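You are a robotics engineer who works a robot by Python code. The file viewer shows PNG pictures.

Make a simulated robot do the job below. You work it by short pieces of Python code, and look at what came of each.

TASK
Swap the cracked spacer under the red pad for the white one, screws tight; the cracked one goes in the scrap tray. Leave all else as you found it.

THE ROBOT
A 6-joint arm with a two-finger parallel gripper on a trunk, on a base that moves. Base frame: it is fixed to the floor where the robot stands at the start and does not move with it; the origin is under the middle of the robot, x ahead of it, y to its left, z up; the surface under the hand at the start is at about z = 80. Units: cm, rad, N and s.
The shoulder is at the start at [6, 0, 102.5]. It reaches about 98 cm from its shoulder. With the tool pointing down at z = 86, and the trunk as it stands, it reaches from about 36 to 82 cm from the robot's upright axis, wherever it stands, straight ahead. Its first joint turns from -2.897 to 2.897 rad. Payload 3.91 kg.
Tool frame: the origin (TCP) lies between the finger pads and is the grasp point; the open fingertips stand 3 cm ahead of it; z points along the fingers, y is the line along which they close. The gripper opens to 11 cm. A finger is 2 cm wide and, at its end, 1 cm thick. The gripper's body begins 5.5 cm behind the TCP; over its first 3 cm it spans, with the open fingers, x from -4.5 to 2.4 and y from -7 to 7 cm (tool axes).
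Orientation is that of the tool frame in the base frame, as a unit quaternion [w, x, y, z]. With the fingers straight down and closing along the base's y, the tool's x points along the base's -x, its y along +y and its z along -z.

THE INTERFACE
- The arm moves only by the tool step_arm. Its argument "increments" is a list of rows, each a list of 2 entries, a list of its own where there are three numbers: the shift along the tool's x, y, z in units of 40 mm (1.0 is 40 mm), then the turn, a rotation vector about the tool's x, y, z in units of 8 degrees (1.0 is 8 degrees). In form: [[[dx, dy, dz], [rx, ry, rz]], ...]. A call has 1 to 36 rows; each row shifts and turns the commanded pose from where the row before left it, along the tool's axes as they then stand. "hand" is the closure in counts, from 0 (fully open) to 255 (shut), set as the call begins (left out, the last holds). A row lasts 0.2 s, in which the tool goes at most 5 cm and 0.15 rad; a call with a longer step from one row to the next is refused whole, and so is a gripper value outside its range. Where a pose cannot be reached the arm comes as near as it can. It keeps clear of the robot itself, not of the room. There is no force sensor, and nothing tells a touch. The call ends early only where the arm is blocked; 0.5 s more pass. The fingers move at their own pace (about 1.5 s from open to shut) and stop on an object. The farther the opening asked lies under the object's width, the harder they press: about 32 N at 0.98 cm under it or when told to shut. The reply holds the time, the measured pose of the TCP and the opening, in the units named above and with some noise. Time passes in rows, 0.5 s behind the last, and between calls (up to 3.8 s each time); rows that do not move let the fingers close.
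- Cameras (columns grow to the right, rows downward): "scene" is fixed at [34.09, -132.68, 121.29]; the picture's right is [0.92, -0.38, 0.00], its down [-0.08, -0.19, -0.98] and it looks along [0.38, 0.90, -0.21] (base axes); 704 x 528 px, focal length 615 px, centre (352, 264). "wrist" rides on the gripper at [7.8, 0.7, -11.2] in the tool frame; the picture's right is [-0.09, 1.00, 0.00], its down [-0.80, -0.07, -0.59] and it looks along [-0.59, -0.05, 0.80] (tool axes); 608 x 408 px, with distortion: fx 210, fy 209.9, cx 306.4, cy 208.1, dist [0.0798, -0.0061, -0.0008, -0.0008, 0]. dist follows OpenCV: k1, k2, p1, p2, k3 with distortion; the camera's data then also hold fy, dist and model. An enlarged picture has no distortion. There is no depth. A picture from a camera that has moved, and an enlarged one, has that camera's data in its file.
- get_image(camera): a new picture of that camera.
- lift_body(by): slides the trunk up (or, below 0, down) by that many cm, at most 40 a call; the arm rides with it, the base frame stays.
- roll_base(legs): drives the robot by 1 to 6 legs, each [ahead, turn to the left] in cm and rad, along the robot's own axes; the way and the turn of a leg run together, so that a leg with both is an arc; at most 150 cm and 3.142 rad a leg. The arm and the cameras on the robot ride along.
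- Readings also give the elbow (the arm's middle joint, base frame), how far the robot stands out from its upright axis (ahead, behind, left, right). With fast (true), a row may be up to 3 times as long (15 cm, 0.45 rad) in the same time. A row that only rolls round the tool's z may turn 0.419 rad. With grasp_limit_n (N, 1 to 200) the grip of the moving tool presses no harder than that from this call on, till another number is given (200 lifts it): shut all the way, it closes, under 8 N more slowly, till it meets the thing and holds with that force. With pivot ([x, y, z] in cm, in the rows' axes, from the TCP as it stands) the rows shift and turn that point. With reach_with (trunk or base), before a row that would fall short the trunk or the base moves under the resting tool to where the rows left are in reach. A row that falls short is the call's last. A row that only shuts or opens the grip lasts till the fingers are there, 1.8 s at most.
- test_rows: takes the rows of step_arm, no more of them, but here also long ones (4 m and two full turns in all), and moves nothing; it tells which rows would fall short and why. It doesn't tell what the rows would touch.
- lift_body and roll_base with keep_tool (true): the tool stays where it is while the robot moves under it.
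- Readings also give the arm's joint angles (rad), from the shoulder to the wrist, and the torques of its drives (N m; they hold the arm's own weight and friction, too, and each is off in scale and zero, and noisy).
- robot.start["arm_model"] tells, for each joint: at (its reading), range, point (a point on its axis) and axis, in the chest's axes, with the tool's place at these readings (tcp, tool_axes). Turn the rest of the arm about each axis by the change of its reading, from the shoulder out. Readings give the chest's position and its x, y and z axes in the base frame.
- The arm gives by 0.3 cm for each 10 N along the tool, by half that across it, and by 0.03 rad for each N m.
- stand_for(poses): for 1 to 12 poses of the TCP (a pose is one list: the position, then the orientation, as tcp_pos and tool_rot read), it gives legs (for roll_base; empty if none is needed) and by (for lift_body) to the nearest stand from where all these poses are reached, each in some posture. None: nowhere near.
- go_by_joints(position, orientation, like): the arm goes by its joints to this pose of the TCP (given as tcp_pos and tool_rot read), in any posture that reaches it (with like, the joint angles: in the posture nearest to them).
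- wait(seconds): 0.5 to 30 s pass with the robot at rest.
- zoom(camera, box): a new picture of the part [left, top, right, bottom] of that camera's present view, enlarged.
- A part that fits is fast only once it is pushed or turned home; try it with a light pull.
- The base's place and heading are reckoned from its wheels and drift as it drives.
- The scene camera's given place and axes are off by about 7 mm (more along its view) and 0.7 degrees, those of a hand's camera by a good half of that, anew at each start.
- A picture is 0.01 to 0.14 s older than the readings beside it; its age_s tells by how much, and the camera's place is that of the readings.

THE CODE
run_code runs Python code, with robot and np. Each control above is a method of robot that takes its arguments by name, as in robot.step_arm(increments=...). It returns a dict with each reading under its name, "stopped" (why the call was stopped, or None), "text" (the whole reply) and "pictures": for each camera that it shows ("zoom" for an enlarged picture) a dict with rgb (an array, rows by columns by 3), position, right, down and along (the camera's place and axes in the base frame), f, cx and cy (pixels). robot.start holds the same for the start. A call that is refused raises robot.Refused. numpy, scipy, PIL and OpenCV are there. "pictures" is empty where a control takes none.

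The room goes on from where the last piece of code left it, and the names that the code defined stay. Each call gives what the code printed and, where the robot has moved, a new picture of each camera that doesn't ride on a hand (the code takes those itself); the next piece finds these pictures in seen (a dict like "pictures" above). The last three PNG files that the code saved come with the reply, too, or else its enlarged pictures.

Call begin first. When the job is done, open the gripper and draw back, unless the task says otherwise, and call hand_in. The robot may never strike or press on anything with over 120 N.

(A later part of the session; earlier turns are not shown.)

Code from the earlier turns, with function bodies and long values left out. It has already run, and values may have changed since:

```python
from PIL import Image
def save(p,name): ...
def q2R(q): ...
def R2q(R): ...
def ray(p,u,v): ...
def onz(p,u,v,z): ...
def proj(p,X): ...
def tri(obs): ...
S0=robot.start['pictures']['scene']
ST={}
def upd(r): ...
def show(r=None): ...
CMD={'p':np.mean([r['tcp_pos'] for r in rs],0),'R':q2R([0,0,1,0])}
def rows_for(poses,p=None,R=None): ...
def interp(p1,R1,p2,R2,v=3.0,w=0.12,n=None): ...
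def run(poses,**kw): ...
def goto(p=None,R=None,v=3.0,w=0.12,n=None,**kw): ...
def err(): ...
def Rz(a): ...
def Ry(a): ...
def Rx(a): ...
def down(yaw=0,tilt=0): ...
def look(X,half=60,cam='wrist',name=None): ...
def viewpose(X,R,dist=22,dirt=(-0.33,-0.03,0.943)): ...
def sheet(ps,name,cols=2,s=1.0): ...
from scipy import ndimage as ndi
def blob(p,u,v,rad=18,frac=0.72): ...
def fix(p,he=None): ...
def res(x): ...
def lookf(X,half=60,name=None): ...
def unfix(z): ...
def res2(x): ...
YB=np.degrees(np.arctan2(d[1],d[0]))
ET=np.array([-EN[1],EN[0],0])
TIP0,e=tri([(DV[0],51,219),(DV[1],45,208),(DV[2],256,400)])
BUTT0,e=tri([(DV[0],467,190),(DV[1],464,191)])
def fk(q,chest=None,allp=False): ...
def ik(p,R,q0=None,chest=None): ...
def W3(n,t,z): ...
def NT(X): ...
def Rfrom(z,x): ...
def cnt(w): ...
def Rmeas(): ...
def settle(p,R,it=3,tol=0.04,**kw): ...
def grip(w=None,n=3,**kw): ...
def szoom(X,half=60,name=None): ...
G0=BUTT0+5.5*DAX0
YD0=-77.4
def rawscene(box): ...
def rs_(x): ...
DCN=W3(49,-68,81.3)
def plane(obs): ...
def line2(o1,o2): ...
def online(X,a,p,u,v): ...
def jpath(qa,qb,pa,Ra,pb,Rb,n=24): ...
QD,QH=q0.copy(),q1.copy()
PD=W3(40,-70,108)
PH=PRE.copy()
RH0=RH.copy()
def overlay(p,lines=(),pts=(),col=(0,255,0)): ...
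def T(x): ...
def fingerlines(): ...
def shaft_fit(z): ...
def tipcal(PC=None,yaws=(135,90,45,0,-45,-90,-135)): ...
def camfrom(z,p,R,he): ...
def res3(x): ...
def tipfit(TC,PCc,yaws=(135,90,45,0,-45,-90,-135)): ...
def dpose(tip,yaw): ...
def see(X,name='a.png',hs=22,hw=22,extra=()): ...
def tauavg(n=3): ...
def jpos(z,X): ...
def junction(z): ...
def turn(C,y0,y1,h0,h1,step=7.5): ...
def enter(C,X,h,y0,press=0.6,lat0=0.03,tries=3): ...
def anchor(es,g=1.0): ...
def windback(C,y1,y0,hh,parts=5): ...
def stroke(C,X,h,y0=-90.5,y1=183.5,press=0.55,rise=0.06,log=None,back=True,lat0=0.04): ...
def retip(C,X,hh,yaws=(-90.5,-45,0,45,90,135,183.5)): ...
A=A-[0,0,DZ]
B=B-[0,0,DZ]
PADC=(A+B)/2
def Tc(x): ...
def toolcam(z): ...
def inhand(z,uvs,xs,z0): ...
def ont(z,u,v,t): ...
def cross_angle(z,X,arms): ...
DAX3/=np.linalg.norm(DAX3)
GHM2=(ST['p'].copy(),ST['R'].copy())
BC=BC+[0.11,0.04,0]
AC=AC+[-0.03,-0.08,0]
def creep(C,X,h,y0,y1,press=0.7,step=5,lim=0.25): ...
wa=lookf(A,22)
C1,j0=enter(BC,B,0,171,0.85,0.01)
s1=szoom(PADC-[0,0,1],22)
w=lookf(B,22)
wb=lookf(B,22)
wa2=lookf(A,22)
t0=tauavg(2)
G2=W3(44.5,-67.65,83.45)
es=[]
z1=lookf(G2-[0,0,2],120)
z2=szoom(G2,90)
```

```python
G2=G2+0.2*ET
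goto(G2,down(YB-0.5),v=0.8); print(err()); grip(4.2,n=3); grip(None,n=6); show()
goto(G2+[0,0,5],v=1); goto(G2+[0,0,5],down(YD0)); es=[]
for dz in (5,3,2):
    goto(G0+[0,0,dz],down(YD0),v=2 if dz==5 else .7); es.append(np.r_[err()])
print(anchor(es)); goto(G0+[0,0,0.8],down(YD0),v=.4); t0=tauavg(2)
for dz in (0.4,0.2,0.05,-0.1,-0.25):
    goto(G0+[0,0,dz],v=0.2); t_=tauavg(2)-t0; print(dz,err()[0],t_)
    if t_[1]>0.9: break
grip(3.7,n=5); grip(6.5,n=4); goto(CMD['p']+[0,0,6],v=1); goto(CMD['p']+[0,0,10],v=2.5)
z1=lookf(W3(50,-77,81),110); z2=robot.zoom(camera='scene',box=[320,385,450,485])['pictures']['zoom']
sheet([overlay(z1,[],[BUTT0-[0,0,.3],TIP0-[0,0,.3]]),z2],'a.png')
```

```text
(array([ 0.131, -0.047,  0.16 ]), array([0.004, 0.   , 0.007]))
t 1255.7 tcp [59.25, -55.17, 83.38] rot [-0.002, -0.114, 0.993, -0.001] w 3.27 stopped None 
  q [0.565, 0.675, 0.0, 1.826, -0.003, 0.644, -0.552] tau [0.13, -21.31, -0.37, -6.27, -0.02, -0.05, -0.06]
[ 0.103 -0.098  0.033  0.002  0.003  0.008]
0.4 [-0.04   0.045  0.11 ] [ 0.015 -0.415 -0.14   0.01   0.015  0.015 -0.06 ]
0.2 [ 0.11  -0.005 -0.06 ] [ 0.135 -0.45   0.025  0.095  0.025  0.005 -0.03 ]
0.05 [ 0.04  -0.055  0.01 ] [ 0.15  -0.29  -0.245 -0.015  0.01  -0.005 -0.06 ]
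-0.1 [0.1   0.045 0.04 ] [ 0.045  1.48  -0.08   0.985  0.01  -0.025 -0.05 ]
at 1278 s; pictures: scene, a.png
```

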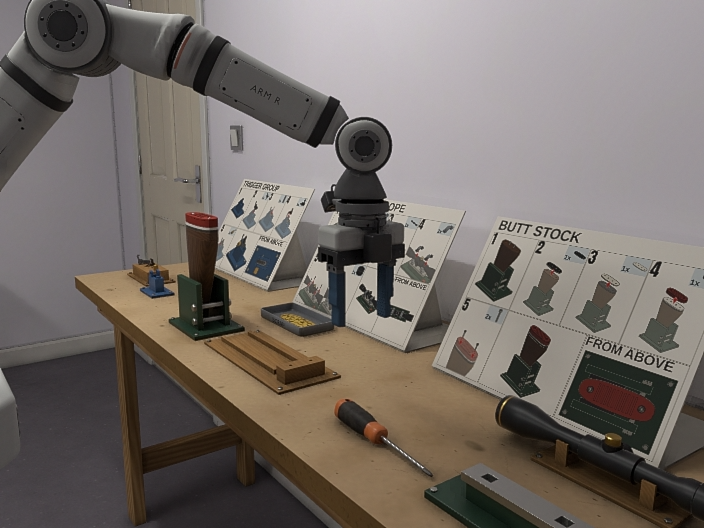

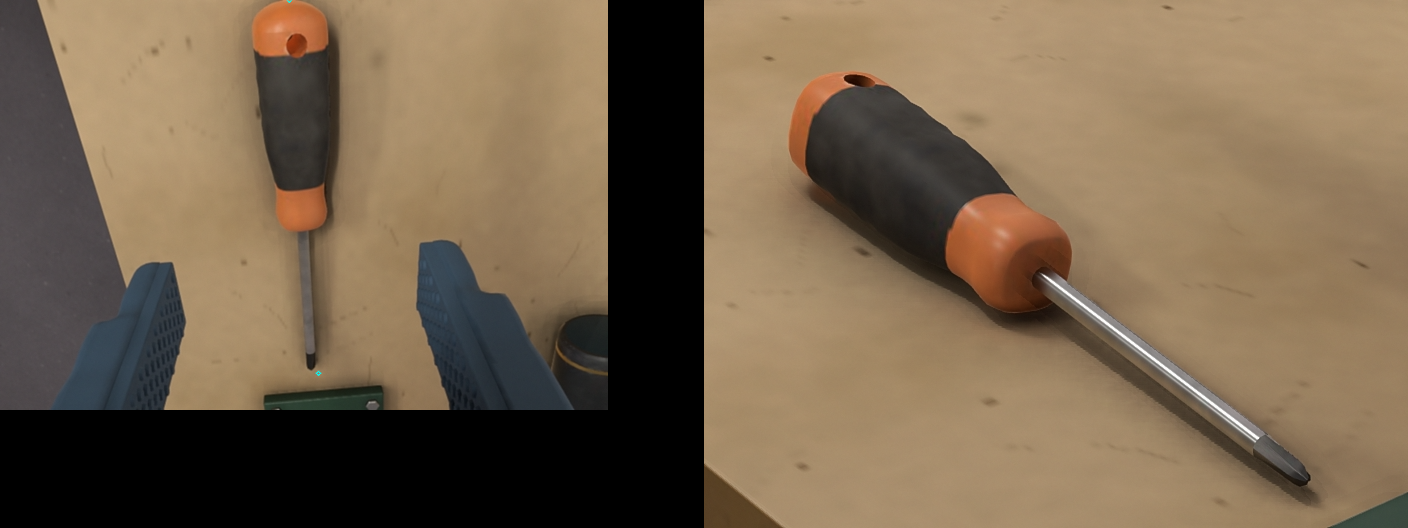

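```python
goto(W3(48,-55,116),down(YB),hand=0)
R=down(YB,15); goto(viewpose(PADC,R,27),R); robot.wait(seconds=.5); f1=lookf(PADC,75)
goto(W3(36,-39,122),down(YB)); upd(robot.wait(seconds=3)); show()
f2=robot.zoom(camera='scene',box=[170,200,235,250])['pictures']['zoom']; f3=robot.zoom(camera='scene',box=[195,290,355,410])['pictures']['zoom']
f4=robot.get_image(camera='wrist')['pictures']['wrist']
sheet([f2,f3,f1,f4],'a.png')
Sn=robot.get_image(camera='scene')['pictures']['scene']
d=np.abs(ndi.gaussian_filter(Sn['rgb'].astype(float),(1,1,0))-ndi.gaussian_filter(S0['rgb'].astype(float),(1,1,0))).max(2)
Image.fromarray(np.clip(d*4,0,255).astype(np.uint8)).save('b.png')
```

```text
t 1290.5 tcp [44.27, -29.06, 121.94] rot [0.001, -0.115, 0.993, -0.003] w 11.0 stopped None 
  q [-0.016, -0.11, 0.0, 1.787, -0.007, 1.461, 0.026] tau [0.43, -8.17, -0.55, -8.96, -0.01, 0.03, -0.05]
at 1291 s; pictures: scene, a.png, b.png
```

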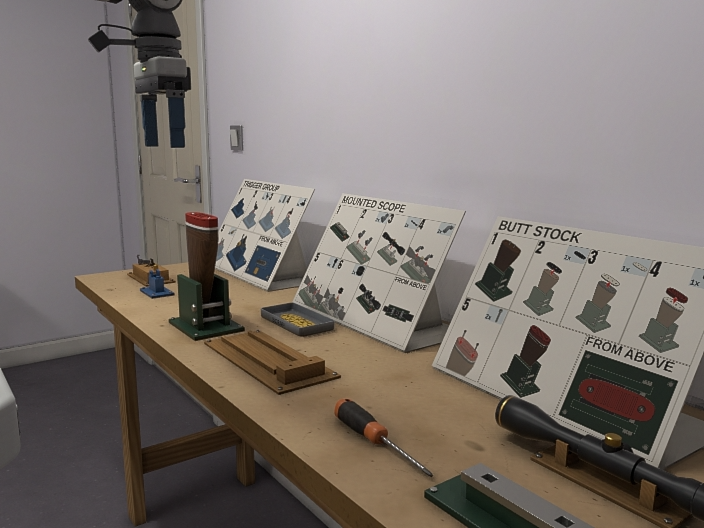

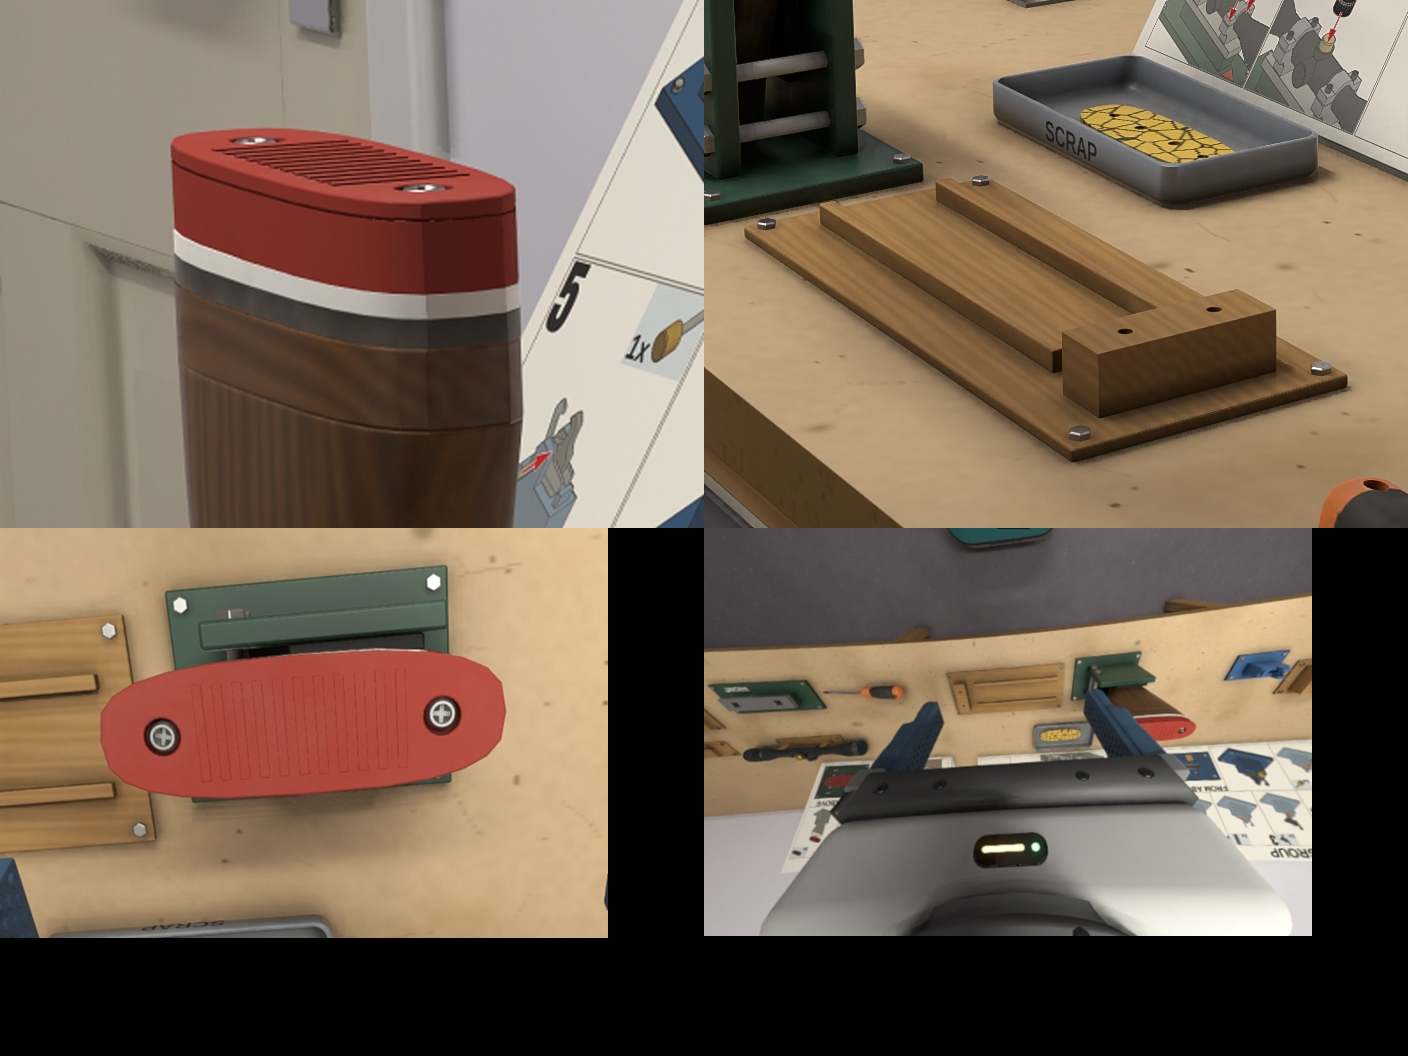

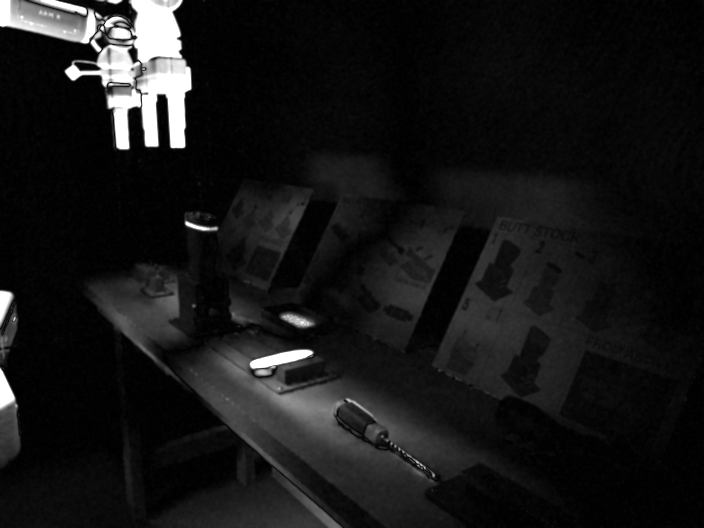

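Request:
hand_in()

```text
Handed in.
```

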